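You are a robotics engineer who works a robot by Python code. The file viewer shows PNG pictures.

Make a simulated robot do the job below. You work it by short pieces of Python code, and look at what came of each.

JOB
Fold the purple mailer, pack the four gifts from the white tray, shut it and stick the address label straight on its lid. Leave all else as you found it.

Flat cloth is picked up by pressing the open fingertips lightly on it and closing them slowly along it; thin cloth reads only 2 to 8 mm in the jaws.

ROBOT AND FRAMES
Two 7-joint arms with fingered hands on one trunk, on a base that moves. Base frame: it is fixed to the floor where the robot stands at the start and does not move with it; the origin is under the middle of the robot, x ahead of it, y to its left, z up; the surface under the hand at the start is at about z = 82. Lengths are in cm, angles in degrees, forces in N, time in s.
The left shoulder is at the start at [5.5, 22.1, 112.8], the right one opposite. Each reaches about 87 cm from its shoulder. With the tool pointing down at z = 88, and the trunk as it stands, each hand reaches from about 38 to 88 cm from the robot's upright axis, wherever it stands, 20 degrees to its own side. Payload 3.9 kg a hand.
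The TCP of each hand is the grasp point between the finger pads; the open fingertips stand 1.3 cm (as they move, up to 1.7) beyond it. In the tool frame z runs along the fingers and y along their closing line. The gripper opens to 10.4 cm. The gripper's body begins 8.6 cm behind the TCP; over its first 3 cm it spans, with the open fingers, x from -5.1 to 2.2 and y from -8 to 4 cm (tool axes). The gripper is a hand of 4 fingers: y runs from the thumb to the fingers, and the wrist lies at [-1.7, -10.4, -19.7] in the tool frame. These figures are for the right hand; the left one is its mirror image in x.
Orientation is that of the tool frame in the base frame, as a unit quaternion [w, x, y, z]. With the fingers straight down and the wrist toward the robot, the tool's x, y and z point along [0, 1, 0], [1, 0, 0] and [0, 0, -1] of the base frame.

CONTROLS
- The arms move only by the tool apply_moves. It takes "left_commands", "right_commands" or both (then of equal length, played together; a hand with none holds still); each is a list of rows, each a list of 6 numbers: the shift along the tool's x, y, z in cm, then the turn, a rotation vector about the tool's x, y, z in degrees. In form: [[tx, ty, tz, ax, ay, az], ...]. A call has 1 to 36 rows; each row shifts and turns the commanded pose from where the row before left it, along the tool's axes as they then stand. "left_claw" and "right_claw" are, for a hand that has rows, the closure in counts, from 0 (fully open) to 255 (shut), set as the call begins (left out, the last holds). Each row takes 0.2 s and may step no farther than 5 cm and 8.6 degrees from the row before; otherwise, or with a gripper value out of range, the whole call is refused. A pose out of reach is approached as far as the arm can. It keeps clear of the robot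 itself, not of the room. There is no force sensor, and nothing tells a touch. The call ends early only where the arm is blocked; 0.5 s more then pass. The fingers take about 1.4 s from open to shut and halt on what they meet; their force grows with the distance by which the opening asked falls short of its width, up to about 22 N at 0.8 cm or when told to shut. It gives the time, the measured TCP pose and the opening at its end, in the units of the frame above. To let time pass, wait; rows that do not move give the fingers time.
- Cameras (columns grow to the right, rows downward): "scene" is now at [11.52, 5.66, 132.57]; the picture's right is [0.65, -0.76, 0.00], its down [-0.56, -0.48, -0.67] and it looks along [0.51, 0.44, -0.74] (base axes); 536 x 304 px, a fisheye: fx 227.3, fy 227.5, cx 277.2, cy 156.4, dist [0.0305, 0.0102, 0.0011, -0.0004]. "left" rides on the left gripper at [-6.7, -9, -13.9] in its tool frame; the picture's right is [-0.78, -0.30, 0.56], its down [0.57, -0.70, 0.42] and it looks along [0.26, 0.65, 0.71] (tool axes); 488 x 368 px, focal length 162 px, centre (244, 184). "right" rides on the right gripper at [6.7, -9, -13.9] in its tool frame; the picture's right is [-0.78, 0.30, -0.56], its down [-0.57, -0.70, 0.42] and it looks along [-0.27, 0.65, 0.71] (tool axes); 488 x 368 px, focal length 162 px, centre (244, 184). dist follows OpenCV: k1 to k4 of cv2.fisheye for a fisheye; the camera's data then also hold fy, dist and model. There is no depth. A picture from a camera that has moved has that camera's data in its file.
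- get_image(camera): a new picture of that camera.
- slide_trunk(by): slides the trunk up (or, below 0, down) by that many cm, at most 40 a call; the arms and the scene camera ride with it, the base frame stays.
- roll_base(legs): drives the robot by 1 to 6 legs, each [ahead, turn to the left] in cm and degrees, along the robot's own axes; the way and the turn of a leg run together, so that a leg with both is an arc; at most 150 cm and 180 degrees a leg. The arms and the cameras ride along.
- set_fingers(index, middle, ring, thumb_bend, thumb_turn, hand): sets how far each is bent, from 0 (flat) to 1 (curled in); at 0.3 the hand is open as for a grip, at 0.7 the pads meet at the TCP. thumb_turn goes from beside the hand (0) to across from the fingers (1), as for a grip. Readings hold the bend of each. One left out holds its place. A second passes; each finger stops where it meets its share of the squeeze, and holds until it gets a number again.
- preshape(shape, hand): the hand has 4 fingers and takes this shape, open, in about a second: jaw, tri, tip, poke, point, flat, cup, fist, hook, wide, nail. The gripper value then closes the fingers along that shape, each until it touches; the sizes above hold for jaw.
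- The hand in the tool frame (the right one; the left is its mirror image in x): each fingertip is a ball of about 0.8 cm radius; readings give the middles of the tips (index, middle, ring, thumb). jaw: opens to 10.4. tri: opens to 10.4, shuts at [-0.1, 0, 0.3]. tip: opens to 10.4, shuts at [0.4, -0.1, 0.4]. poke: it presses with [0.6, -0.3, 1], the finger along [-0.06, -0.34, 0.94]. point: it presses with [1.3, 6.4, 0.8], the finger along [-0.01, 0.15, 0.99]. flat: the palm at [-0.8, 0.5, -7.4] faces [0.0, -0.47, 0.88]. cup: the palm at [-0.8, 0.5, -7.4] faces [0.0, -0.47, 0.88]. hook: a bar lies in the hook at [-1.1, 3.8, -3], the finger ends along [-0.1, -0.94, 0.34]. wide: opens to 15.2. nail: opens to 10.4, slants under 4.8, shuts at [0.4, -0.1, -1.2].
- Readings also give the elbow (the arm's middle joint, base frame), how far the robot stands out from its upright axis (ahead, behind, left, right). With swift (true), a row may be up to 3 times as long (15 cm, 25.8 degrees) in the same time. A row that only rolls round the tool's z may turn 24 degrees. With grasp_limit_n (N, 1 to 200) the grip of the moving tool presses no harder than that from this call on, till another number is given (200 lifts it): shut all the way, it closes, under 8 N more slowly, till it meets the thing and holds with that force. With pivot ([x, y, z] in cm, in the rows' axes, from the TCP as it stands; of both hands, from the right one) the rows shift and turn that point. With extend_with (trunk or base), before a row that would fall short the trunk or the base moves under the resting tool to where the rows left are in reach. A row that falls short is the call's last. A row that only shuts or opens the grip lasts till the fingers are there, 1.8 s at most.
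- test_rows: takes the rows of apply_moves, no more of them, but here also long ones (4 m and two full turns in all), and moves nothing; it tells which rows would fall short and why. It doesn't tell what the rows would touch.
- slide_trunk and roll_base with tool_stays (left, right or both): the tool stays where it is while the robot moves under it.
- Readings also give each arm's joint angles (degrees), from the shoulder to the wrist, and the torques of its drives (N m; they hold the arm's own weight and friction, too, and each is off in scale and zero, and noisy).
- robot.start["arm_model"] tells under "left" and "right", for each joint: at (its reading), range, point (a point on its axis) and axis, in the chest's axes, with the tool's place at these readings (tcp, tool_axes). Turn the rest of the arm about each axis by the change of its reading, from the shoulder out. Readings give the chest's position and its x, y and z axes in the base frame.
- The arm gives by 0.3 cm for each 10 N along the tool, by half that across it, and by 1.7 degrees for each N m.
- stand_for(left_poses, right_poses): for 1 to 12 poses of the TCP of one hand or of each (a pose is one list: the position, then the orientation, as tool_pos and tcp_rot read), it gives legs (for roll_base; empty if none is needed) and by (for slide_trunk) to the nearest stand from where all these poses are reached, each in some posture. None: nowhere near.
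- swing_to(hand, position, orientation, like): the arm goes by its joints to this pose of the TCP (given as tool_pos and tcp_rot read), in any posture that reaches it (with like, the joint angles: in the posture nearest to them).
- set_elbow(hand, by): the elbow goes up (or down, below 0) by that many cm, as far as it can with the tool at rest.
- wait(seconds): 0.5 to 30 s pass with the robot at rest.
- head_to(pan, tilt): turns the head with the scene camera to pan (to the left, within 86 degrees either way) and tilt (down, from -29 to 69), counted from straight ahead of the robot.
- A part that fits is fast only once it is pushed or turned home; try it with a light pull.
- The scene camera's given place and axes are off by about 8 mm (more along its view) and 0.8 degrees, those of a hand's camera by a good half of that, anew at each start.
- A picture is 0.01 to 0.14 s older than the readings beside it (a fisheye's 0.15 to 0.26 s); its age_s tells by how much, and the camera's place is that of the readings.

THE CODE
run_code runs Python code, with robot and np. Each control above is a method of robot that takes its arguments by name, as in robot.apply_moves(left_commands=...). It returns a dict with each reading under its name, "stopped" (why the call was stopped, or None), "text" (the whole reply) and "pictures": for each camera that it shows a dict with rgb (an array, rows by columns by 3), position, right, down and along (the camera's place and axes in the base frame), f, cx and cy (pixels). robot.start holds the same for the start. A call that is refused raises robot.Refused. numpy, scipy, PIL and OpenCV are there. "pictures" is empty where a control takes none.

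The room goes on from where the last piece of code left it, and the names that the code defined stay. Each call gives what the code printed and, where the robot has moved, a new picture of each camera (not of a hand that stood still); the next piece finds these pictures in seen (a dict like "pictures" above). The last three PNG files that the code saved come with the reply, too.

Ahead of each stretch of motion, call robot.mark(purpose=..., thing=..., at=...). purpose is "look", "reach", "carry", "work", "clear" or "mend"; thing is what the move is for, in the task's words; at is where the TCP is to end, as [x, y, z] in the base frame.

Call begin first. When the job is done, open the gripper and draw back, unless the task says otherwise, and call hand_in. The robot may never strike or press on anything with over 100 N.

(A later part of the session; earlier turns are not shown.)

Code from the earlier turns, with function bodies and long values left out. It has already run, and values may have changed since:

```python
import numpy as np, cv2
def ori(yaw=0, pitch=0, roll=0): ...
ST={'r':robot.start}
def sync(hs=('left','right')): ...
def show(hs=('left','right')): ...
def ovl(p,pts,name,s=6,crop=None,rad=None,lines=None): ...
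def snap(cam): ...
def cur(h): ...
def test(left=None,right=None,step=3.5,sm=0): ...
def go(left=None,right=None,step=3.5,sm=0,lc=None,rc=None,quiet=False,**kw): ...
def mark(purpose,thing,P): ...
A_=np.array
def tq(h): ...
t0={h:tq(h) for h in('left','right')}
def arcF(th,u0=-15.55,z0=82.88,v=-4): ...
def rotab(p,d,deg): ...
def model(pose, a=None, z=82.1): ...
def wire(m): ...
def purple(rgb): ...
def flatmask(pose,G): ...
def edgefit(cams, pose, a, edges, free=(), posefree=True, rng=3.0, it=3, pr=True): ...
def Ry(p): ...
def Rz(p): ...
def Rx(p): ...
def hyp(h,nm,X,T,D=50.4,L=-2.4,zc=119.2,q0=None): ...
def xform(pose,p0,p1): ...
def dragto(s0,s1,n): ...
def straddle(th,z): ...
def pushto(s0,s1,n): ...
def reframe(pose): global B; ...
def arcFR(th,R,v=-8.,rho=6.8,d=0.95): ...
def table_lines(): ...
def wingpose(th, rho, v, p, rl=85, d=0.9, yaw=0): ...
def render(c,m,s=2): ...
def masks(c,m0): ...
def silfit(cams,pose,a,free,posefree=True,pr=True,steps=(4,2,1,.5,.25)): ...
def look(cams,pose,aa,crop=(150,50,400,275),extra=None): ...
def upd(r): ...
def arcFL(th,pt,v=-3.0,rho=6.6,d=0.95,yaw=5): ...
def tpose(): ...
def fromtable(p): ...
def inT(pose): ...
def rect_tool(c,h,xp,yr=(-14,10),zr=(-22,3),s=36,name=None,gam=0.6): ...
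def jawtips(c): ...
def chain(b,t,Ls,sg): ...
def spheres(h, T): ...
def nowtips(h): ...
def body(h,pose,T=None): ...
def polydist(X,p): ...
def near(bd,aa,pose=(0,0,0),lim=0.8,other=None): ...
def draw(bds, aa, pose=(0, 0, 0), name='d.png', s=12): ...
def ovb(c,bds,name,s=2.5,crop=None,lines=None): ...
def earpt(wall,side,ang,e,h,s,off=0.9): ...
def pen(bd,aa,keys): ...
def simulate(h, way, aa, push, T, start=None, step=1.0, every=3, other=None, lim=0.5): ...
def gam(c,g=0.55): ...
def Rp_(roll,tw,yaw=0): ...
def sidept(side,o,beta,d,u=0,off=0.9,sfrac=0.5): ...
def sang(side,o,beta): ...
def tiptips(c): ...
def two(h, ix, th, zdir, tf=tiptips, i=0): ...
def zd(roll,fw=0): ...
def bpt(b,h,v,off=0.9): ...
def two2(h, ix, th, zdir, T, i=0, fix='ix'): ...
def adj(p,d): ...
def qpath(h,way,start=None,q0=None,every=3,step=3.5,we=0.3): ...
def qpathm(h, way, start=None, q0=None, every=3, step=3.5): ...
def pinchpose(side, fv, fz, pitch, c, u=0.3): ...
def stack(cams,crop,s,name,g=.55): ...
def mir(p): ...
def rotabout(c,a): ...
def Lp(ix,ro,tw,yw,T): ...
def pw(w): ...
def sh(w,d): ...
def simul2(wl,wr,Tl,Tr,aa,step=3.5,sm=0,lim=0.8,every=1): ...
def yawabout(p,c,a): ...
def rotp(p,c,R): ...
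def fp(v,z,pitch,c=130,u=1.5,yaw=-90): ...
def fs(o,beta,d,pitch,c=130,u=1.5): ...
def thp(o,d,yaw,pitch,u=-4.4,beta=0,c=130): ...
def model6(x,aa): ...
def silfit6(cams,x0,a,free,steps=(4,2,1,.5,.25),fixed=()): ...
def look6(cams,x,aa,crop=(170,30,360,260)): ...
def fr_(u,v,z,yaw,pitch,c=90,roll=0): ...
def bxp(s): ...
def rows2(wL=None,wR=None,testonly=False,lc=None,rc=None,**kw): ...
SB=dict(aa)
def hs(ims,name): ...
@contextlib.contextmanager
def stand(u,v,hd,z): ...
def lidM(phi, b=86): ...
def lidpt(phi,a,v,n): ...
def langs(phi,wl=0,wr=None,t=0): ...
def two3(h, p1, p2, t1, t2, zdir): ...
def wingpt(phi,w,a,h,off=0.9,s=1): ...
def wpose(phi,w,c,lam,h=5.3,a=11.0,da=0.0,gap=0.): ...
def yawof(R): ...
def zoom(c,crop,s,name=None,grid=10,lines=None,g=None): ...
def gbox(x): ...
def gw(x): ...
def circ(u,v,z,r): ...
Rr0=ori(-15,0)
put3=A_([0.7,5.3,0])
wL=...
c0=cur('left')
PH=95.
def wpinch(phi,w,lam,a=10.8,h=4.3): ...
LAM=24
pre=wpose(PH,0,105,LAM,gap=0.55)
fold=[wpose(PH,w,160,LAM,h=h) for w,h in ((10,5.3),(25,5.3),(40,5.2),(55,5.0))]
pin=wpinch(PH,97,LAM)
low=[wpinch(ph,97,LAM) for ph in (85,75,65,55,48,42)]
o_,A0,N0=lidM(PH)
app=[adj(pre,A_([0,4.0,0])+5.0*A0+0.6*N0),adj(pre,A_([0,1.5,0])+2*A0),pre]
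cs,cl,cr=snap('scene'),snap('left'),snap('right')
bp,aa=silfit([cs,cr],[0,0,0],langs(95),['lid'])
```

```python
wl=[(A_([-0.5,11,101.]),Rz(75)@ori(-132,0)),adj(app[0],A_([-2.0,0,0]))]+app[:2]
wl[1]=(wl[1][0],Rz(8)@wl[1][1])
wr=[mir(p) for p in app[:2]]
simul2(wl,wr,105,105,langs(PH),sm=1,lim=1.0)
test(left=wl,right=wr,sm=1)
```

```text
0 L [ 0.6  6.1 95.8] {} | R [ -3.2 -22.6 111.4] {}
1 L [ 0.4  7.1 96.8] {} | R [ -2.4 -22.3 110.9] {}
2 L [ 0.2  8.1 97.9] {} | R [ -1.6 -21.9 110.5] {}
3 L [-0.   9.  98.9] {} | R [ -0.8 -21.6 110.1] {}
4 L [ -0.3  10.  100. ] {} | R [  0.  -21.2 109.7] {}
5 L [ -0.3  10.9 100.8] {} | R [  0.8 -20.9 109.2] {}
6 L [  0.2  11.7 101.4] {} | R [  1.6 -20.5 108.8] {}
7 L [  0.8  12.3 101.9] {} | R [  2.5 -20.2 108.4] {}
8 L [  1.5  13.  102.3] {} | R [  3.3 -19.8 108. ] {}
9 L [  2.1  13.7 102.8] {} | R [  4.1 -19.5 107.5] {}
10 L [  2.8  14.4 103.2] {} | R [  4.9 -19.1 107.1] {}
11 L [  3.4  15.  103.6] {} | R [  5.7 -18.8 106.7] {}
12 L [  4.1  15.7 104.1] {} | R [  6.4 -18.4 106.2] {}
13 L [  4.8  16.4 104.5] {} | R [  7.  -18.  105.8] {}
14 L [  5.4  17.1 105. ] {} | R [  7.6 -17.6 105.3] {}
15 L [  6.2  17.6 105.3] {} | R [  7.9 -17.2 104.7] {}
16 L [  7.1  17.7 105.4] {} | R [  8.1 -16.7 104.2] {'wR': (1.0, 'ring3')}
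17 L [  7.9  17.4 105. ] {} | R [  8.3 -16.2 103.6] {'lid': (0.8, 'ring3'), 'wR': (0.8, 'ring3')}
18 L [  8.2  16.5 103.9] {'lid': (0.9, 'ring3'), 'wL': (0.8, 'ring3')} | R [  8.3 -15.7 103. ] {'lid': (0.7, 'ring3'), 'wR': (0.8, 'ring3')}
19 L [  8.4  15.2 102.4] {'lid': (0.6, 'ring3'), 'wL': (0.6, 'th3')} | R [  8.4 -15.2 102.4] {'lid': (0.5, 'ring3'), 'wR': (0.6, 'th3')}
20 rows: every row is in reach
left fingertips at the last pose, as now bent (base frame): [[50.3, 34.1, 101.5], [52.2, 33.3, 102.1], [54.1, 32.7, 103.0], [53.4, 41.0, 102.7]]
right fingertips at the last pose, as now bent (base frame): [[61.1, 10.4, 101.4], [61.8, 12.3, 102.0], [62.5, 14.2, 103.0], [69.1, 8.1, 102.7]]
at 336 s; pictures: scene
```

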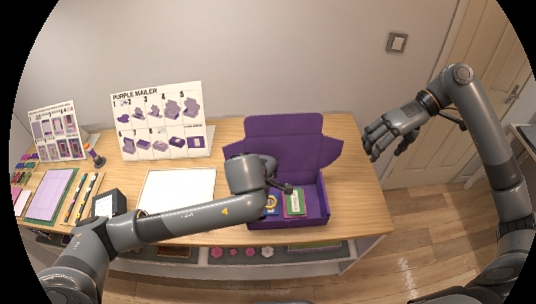

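```python
mark('reach','purple mailer lid wings',pre[0])
go(left=wl,right=wr,sm=1,lc=105,rc=105)
cs,cl,cr=snap('scene'),snap('left'),snap('right')
def look3(aa,bp=(0,0,0),crop=(170,70,420,260)):
    L=wire(model(bp,aa)); ovl(cs,[],'a.png',4.5,crop,lines=L); ovl(gam(cl,.7),[],'b.png',2.3,lines=L); ovl(gam(cr,.7),[],'c.png',2.3,lines=L)
look3(langs(PH))
```

```text
left tcp(B) [  8.43  15.44 102.55] err [0.02 0.22 0.18] 0.4 w 6.19 q [ 59  54 -54  94 108 -77 -93] bend [0.47, 0.46, 0.46, 0.46, 0.99]
   tips(B) [[5.38, 13.26, 101.49], [6.74, 11.81, 102.09], [8.23, 10.38, 103.04], [11.1, 18.25, 102.72]]
right tcp(B) [  8.35 -15.14 102.39] err [-0.06  0.08  0.02] 0.3 w 6.02 q [ 40  45 -24  92  92 -98 -98] bend [0.47, 0.46, 0.46, 0.48, 1.0]
   tips(B) [[5.25, -12.88, 101.29], [6.72, -11.58, 101.92], [8.07, -10.12, 102.93], [11.02, -17.97, 102.57]]
t 340.4 chest [5.07, 2.61, 129.61]
at 340 s; pictures: scene, right, left, a.png, b.png, c.png
```

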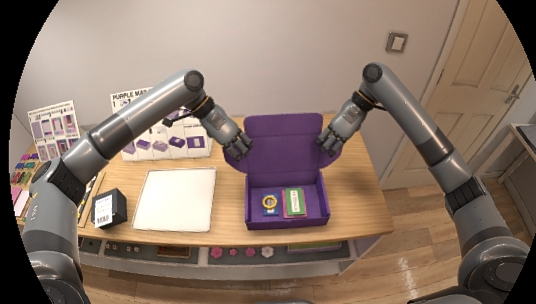

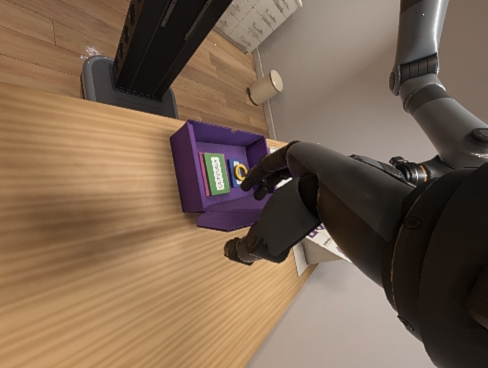

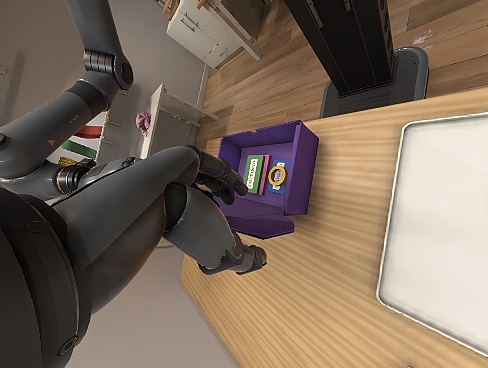

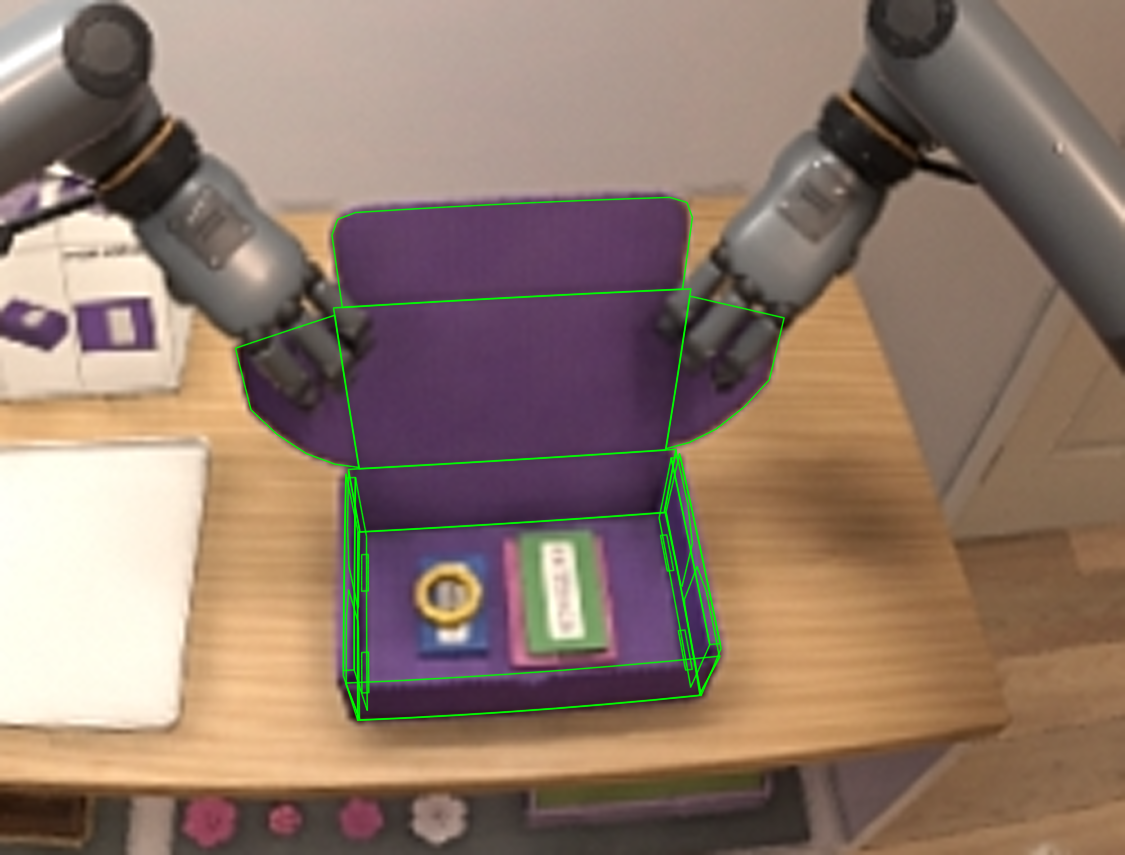

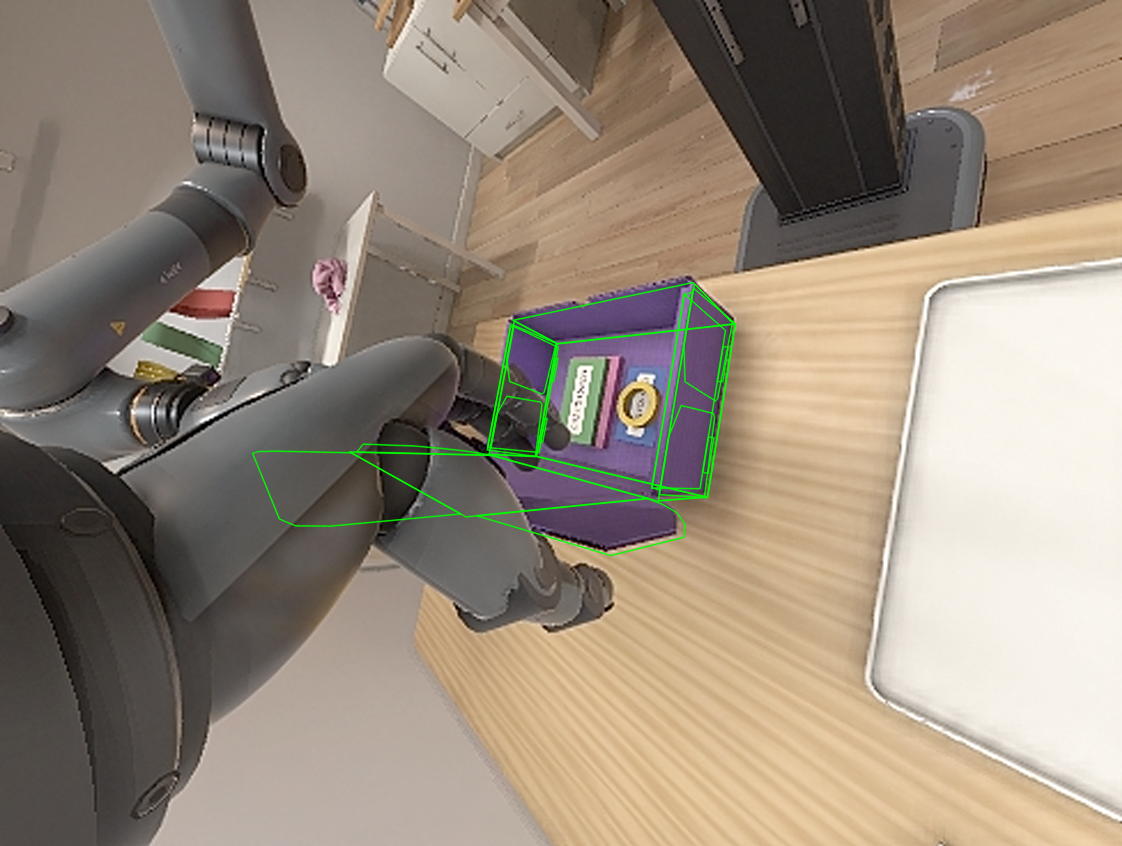

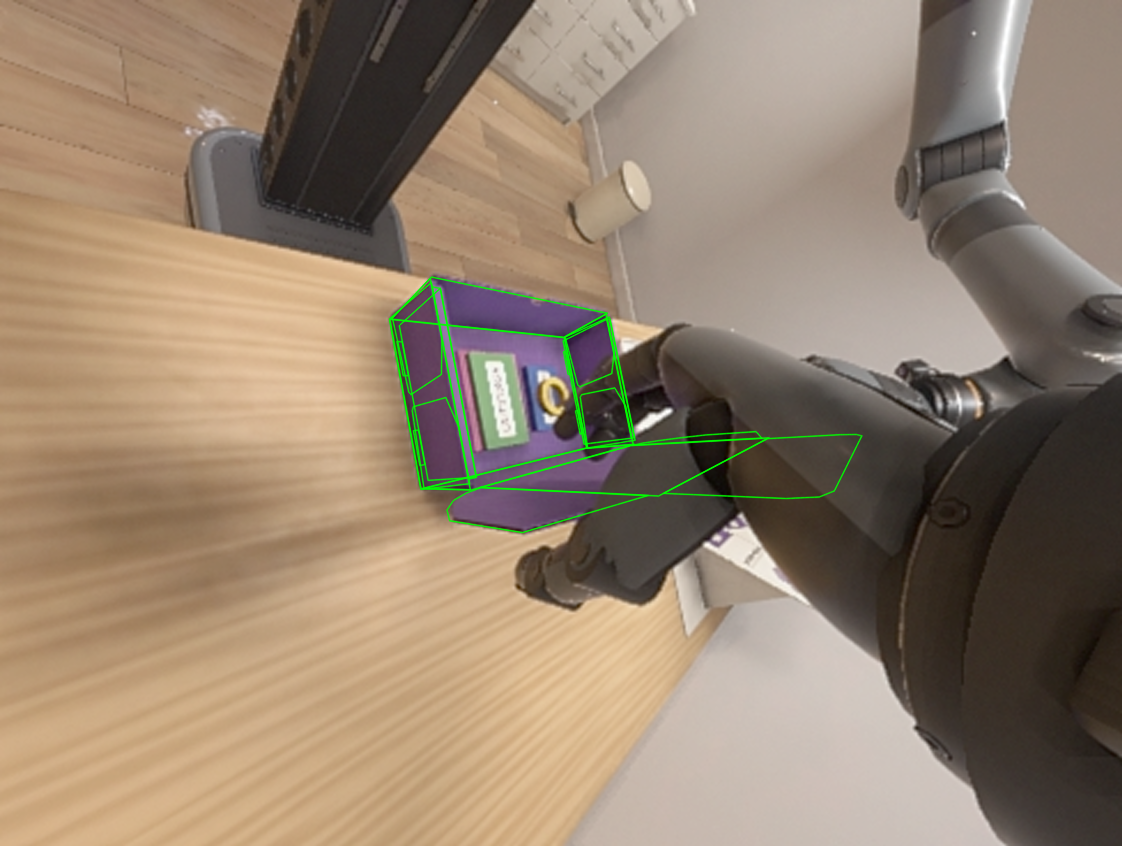

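```python
pre2=adj(pre,A_([0,0.6,0.1]))
go(left=[pre2],right=[mir(pre2)],step=1.0,quiet=True)
mark('work','purple mailer lid wings',fold[-1][0])
test(left=fold,right=[mir(p) for p in fold],step=0.9)
go(left=[p+(0.9,) for p in fold],right=[mir(p)+(0.9,) for p in fold],lc=160,rc=160,grasp_limit_n=200)
cs,cl,cr=snap('scene'),snap('left'),snap('right')
look3(langs(PH,55))
```

```text
7 rows: every row is in reach
left fingertips at the last pose, as now bent (base frame): [[51.4, 29.6, 99.5], [53.4, 30.3, 99.9], [55.4, 30.9, 100.7], [49.6, 36.9, 101.4]]
right fingertips at the last pose, as now bent (base frame): [[58.8, 14.0, 99.5], [60.5, 15.1, 99.9], [62.2, 16.3, 100.8], [63.2, 7.9, 101.4]]
left tcp(B) [  5.55  12.22 100.89] err [-0.07  0.09  0.18] 0.4 w 2.66 q [ 58  58 -63 113  80 -61 -36] bend [0.62, 0.62, 0.54, 0.59, 1.0]
   tips(B) [[4.74, 10.54, 99.99], [6.61, 10.23, 100.43], [8.49, 9.11, 101.03], [5.81, 14.27, 101.17]]
right tcp(B) [  5.45 -12.16 100.89] err [-0.17 -0.02  0.18] 0.4 w 2.67 q [ 30  45 -27 112  69 -84 -52] bend [0.61, 0.6, 0.55, 0.6, 1.0]
   tips(B) [[4.52, -10.33, 100.04], [6.45, -10.13, 100.43], [8.47, -9.14, 100.95], [5.74, -14.14, 101.08]]
t 343.3 chest [4.97, 2.58, 129.66]
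at 344 s; pictures: scene, right, left, a.png, b.png, c.png
```

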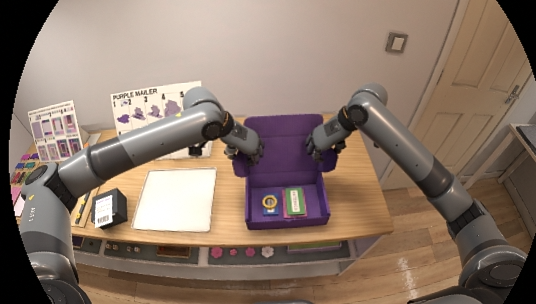

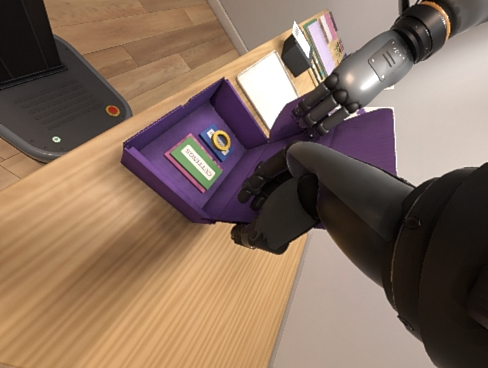

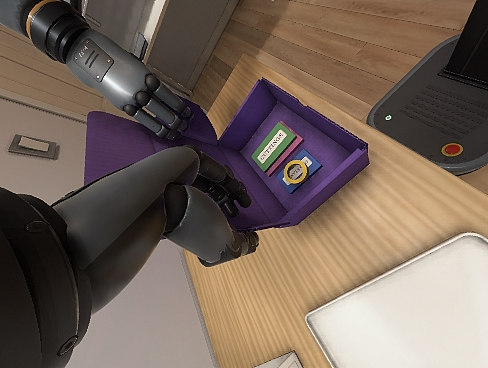

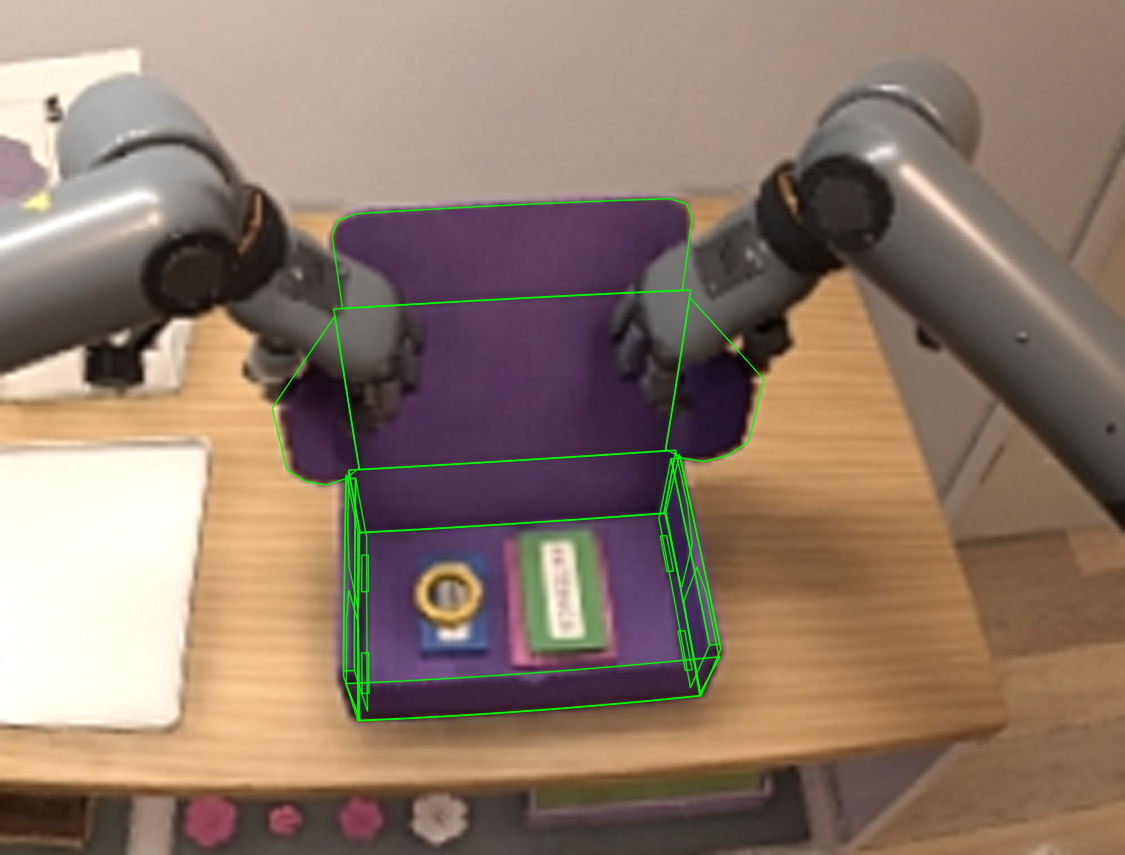

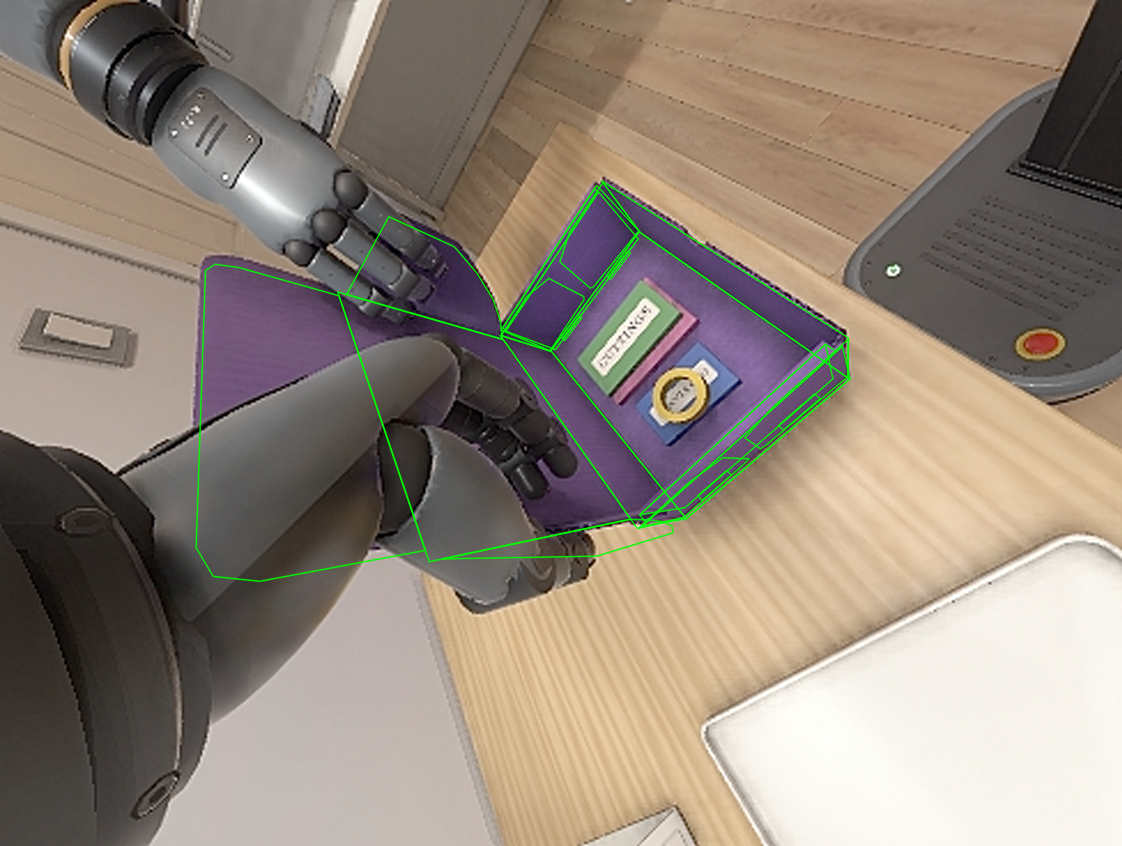

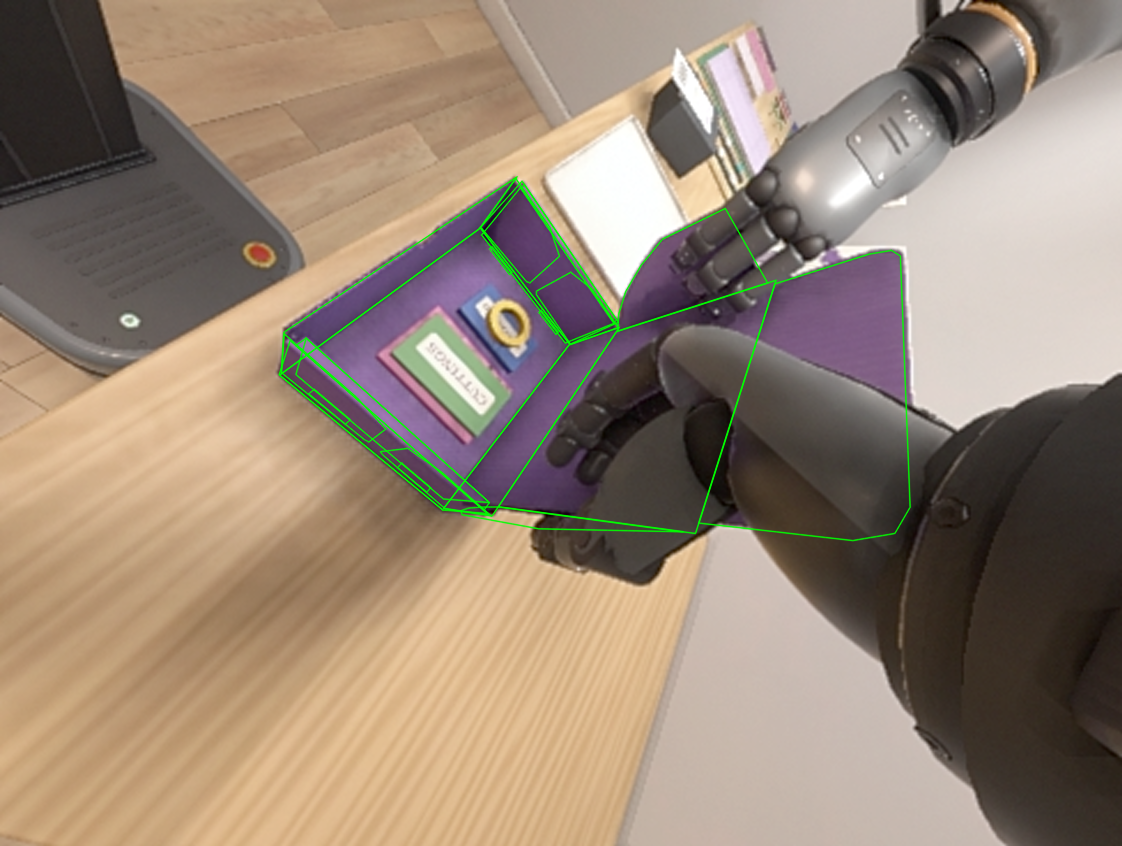

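```python
mid=wpinch(PH,84,LAM)
go(left=[mid+(0.6,),pin+(0.6,),pin],right=[mir(mid)+(0.6,),mir(pin)+(0.6,),mir(pin)],lc=255,rc=255,grasp_limit_n=15)
cs,cl,cr=snap('scene'),snap('left'),snap('right')
look3(langs(PH,97))
```

```text
left tcp(B) [  5.07  10.91 101.47] err [0.02 0.15 0.24] 0.5 w 1.05 q [ 48  63 -59 121  67 -47 -22] bend [0.7, 0.7, 0.61, 0.66, 1.0]
   tips(B) [[4.44, 9.96, 101.0], [6.3, 10.07, 101.61], [8.27, 9.19, 102.47], [4.82, 11.51, 101.48]]
right tcp(B) [  4.93 -10.87 101.21] err [-0.13 -0.11 -0.02] 0.5 w 1.3 q [ 19  44 -21 120  64 -72 -45] bend [0.7, 0.69, 0.6, 0.65, 1.0]
   tips(B) [[4.31, -9.83, 100.75], [6.17, -9.82, 101.47], [8.03, -8.96, 102.29], [4.84, -11.39, 101.21]]
t 345.1 chest [5.04, 2.42, 129.75]
at 345 s; pictures: scene, right, left, a.png, b.png, c.png
```

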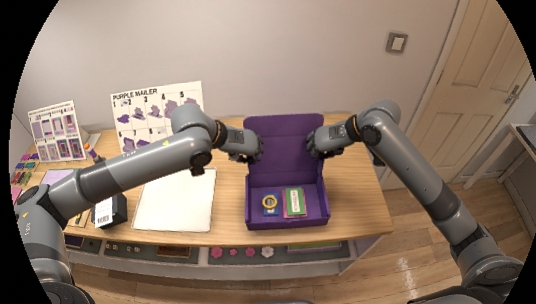

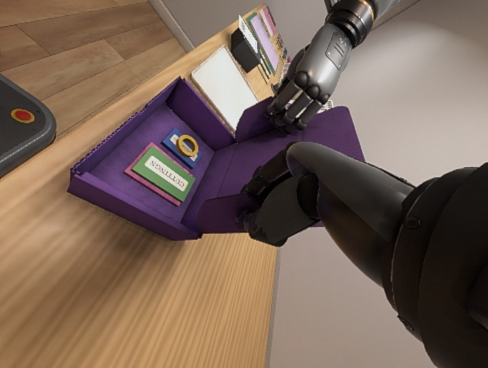

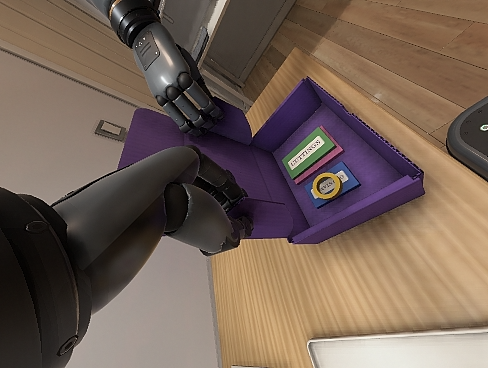

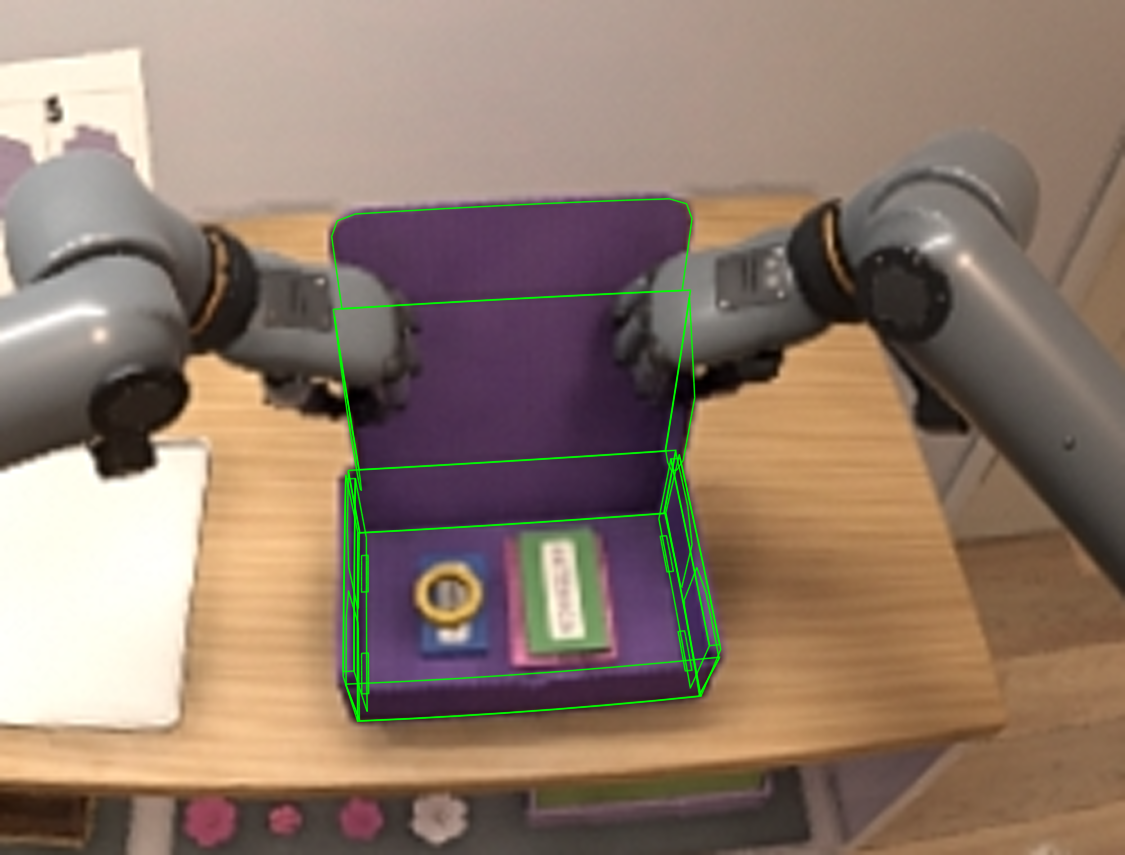

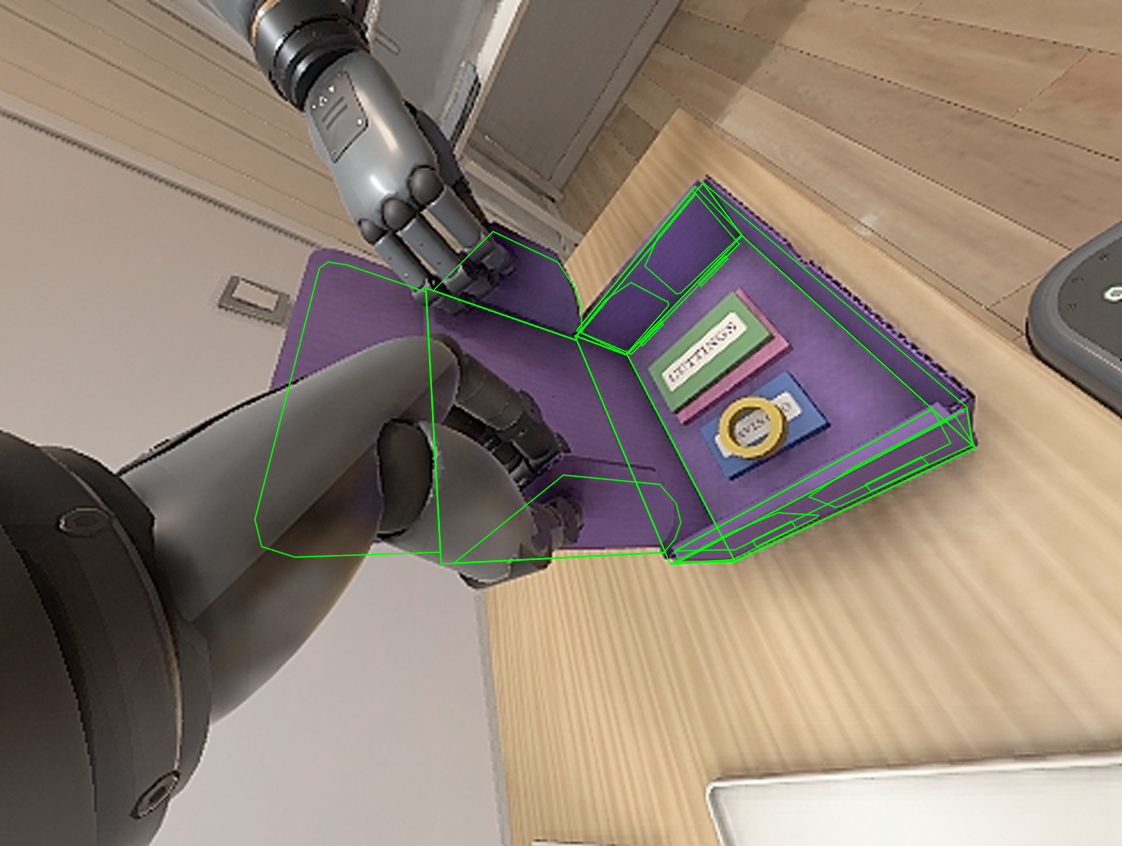

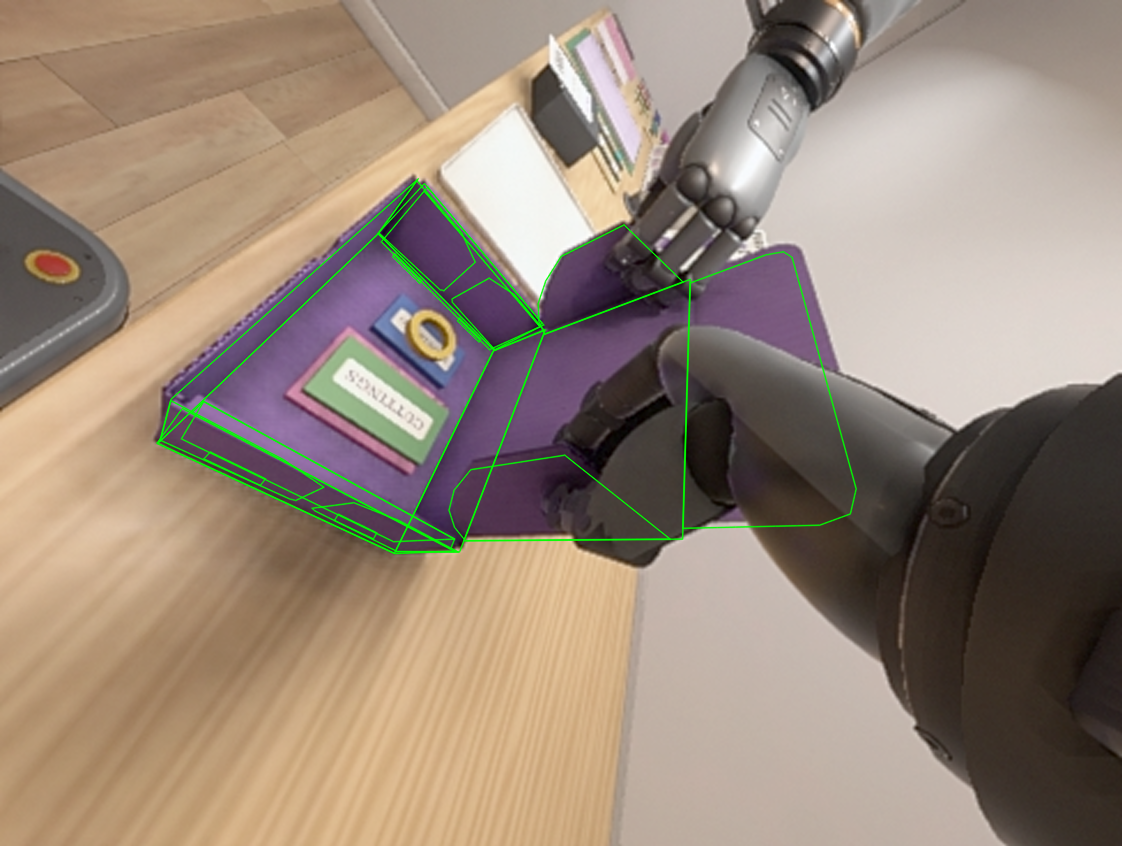

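```python
lowA=[wpinch(ph,97,LAM) for ph in (91,85,78,71,65,60)]
test(left=lowA,right=[mir(p) for p in lowA])
mark('work','purple mailer lid',low[-1][0])
t0['left']=tq('left'); t0['right']=tq('right')
rows2(lowA,[mir(p) for p in lowA])
cs,cl,cr=snap('scene'),snap('left'),snap('right')
look3(langs(60,97))
```

```text
6 rows: every row is in reach
left fingertips at the last pose, as now bent (base frame): [[45.8, 28.4, 96.7], [46.8, 28.9, 98.2], [48.2, 28.7, 100.0], [45.3, 29.8, 97.3]]
right fingertips at the last pose, as now bent (base frame): [[54.2, 10.5, 96.6], [55.2, 11.0, 98.2], [55.8, 12.2, 100.0], [55.0, 9.2, 97.2]]
left tcp(B) [-1.16 10.91 97.78] err [-0.28  0.15  0.57] 0.7 w 0.84 q [  7  56 -54 129 -13 -30  -7] bend [0.7, 0.7, 0.63, 0.67, 1.0]
   tips(B) [[-1.41, 9.95, 97.05], [-0.17, 10.12, 98.51], [0.77, 9.49, 100.43], [-1.29, 11.52, 97.58]]
right tcp(B) [ -1.08 -10.79  97.67] err [-0.2  -0.03  0.46] 0.2 w 0.94 q [-17  41 -26 135  25 -33 -60] bend [0.7, 0.7, 0.62, 0.67, 1.0]
   tips(B) [[-1.31, -9.74, 96.94], [-0.13, -9.99, 98.44], [0.87, -9.23, 100.41], [-1.15, -11.31, 97.63]]
t 346.8 chest [5.0, 2.48, 129.72]
at 347 s; pictures: scene, right, left, a.png, b.png, c.png
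```

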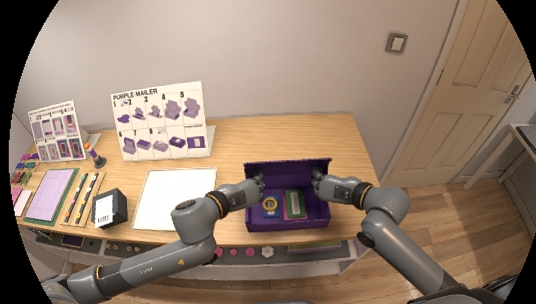

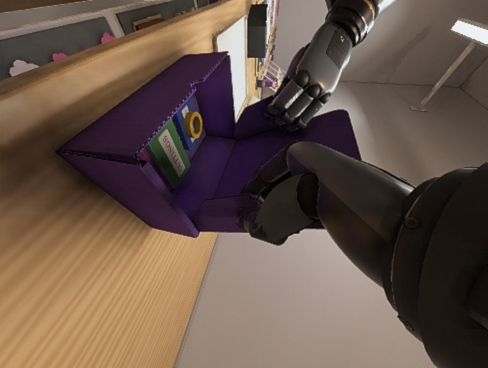

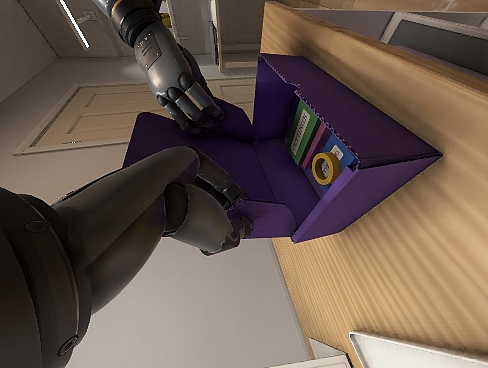

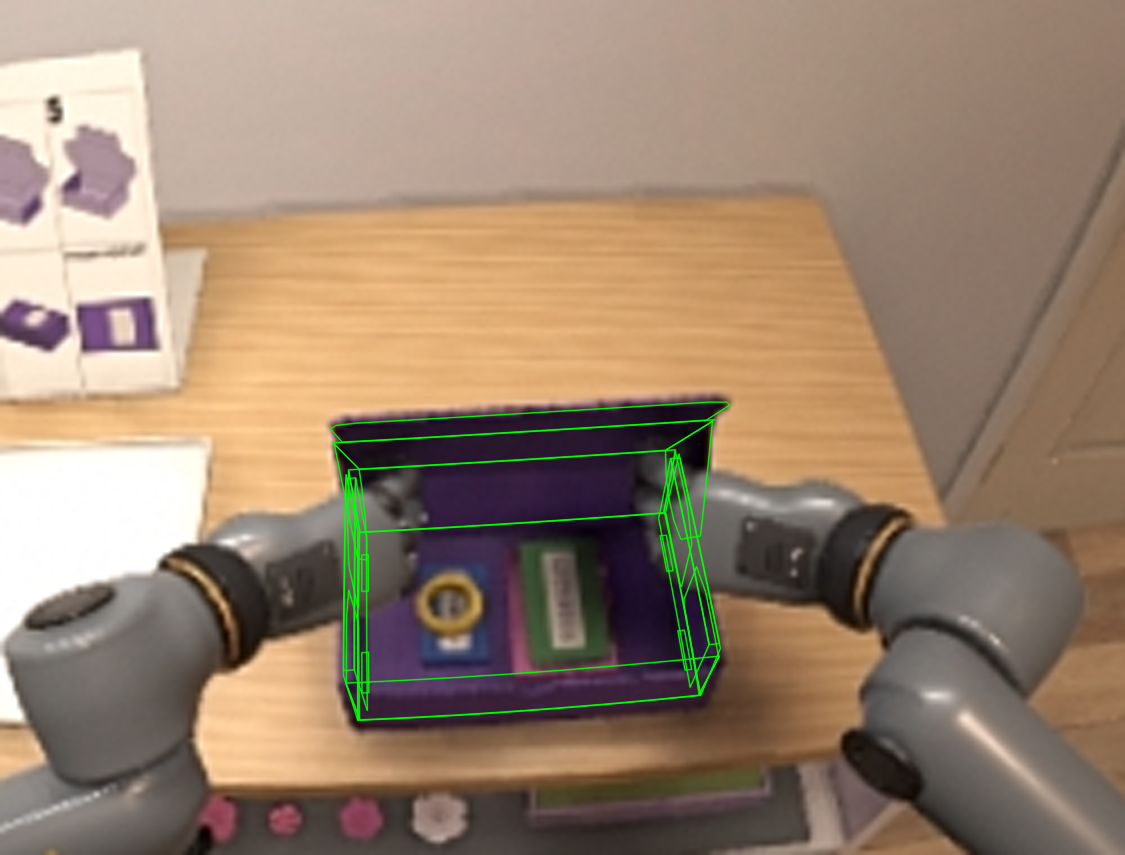

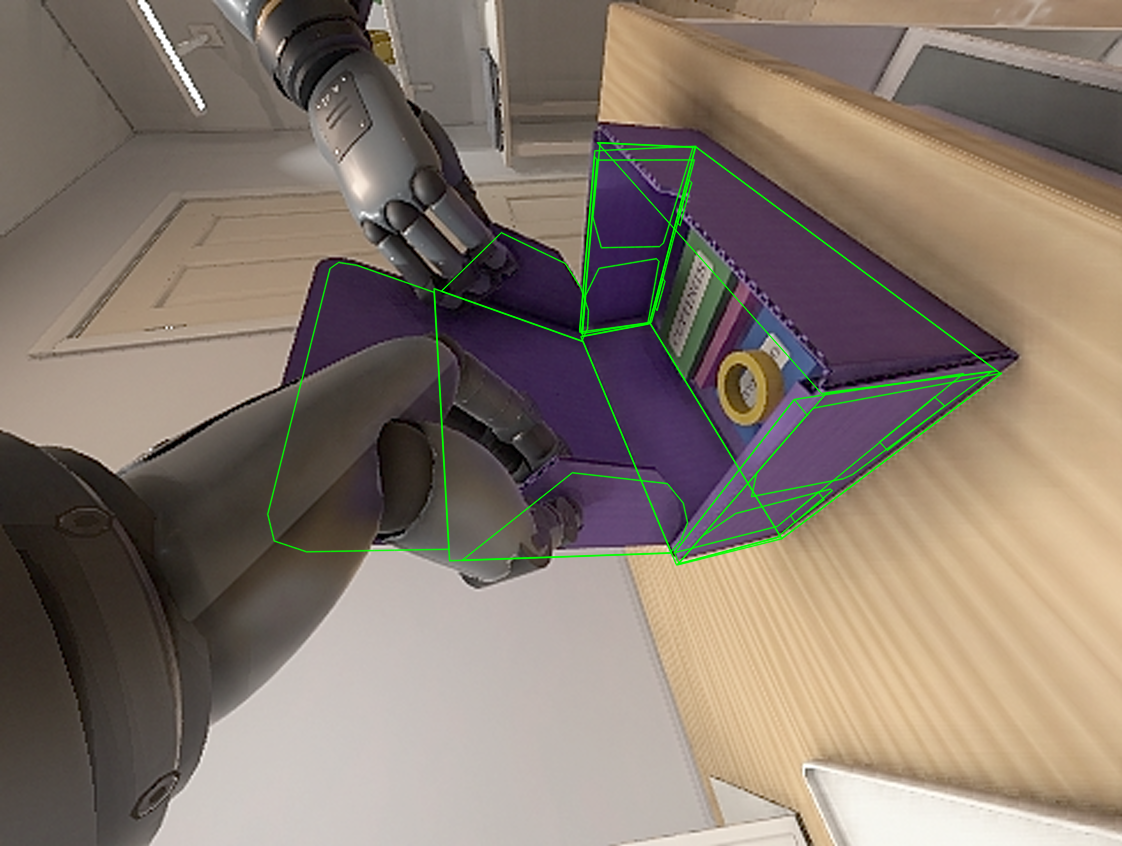

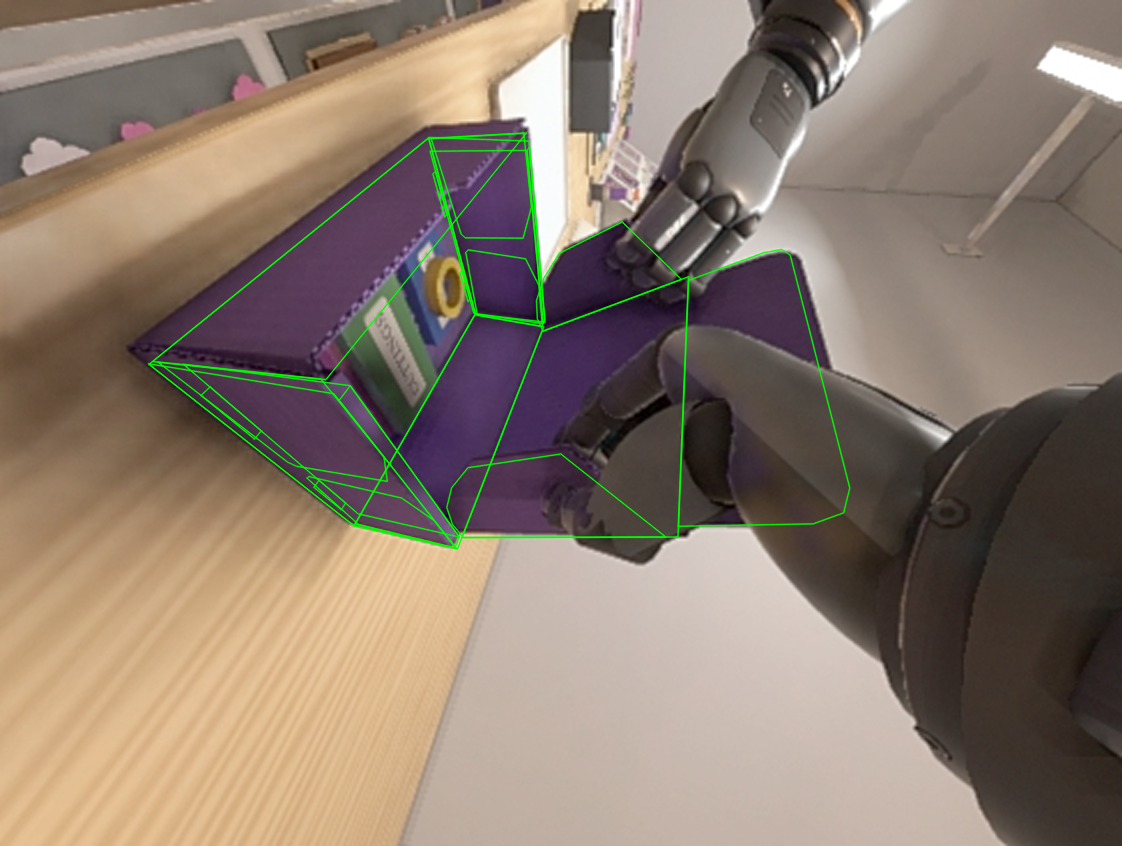

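```python
lowB=[adj(wpinch(ph,96,LAM),A_([0,0,-0.25*k])) for ph,k in ((55,.4),(50,.8),(45,1),(42,1))]
test(left=lowB,right=[mir(p) for p in lowB])
rows2(lowB,[mir(p) for p in lowB])
cs,cl,cr=snap('scene'),snap('left'),snap('right')
x6,a6=silfit6([cs,cr,cl],[-0.4,0,0,0,0],langs(42,97),['lid','t'],fixed=(3,))
look6([cs,cl,cr],x6,a6,crop=(190,110,400,260))
```

```text
4 rows: every row is in reach
left fingertips at the last pose, as now bent (base frame): [[44.3, 27.7, 93.1], [44.9, 28.2, 94.9], [45.4, 27.7, 97.0], [43.7, 29.2, 93.7]]
right fingertips at the last pose, as now bent (base frame): [[52.8, 9.8, 93.1], [53.5, 10.0, 94.9], [53.4, 10.8, 97.0], [53.4, 8.3, 93.7]]
left tcp(B) [-2.93 10.91 94.07] err [-0.22  0.07  0.37] 0.4 w 0.83 q [-21  30 -37 114 -50  -2 -14] bend [0.7, 0.7, 0.63, 0.67, 1.0]
   tips(B) [[-2.94, 9.96, 93.28], [-2.21, 10.1, 95.06], [-1.9, 9.45, 97.16], [-2.99, 11.52, 93.85]]
right tcp(B) [ -2.85 -10.97  93.93] err [-0.14 -0.13  0.23] 0.4 w 0.94 q [-26  38 -30 126  16  -4 -74] bend [0.7, 0.7, 0.62, 0.67, 1.0]
   tips(B) [[-2.86, -9.92, 93.16], [-2.19, -10.14, 94.95], [-1.87, -9.36, 97.12], [-2.84, -11.44, 93.86]]
t 348.1 chest [5.06, 2.48, 129.74]
pose [-0.34  0.   -0.9   0.   -0.6 ] {'lid': 52.5, 't': 1.0} 1563
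at 348 s; pictures: scene, right, left, a.png, b.png, c.png
```

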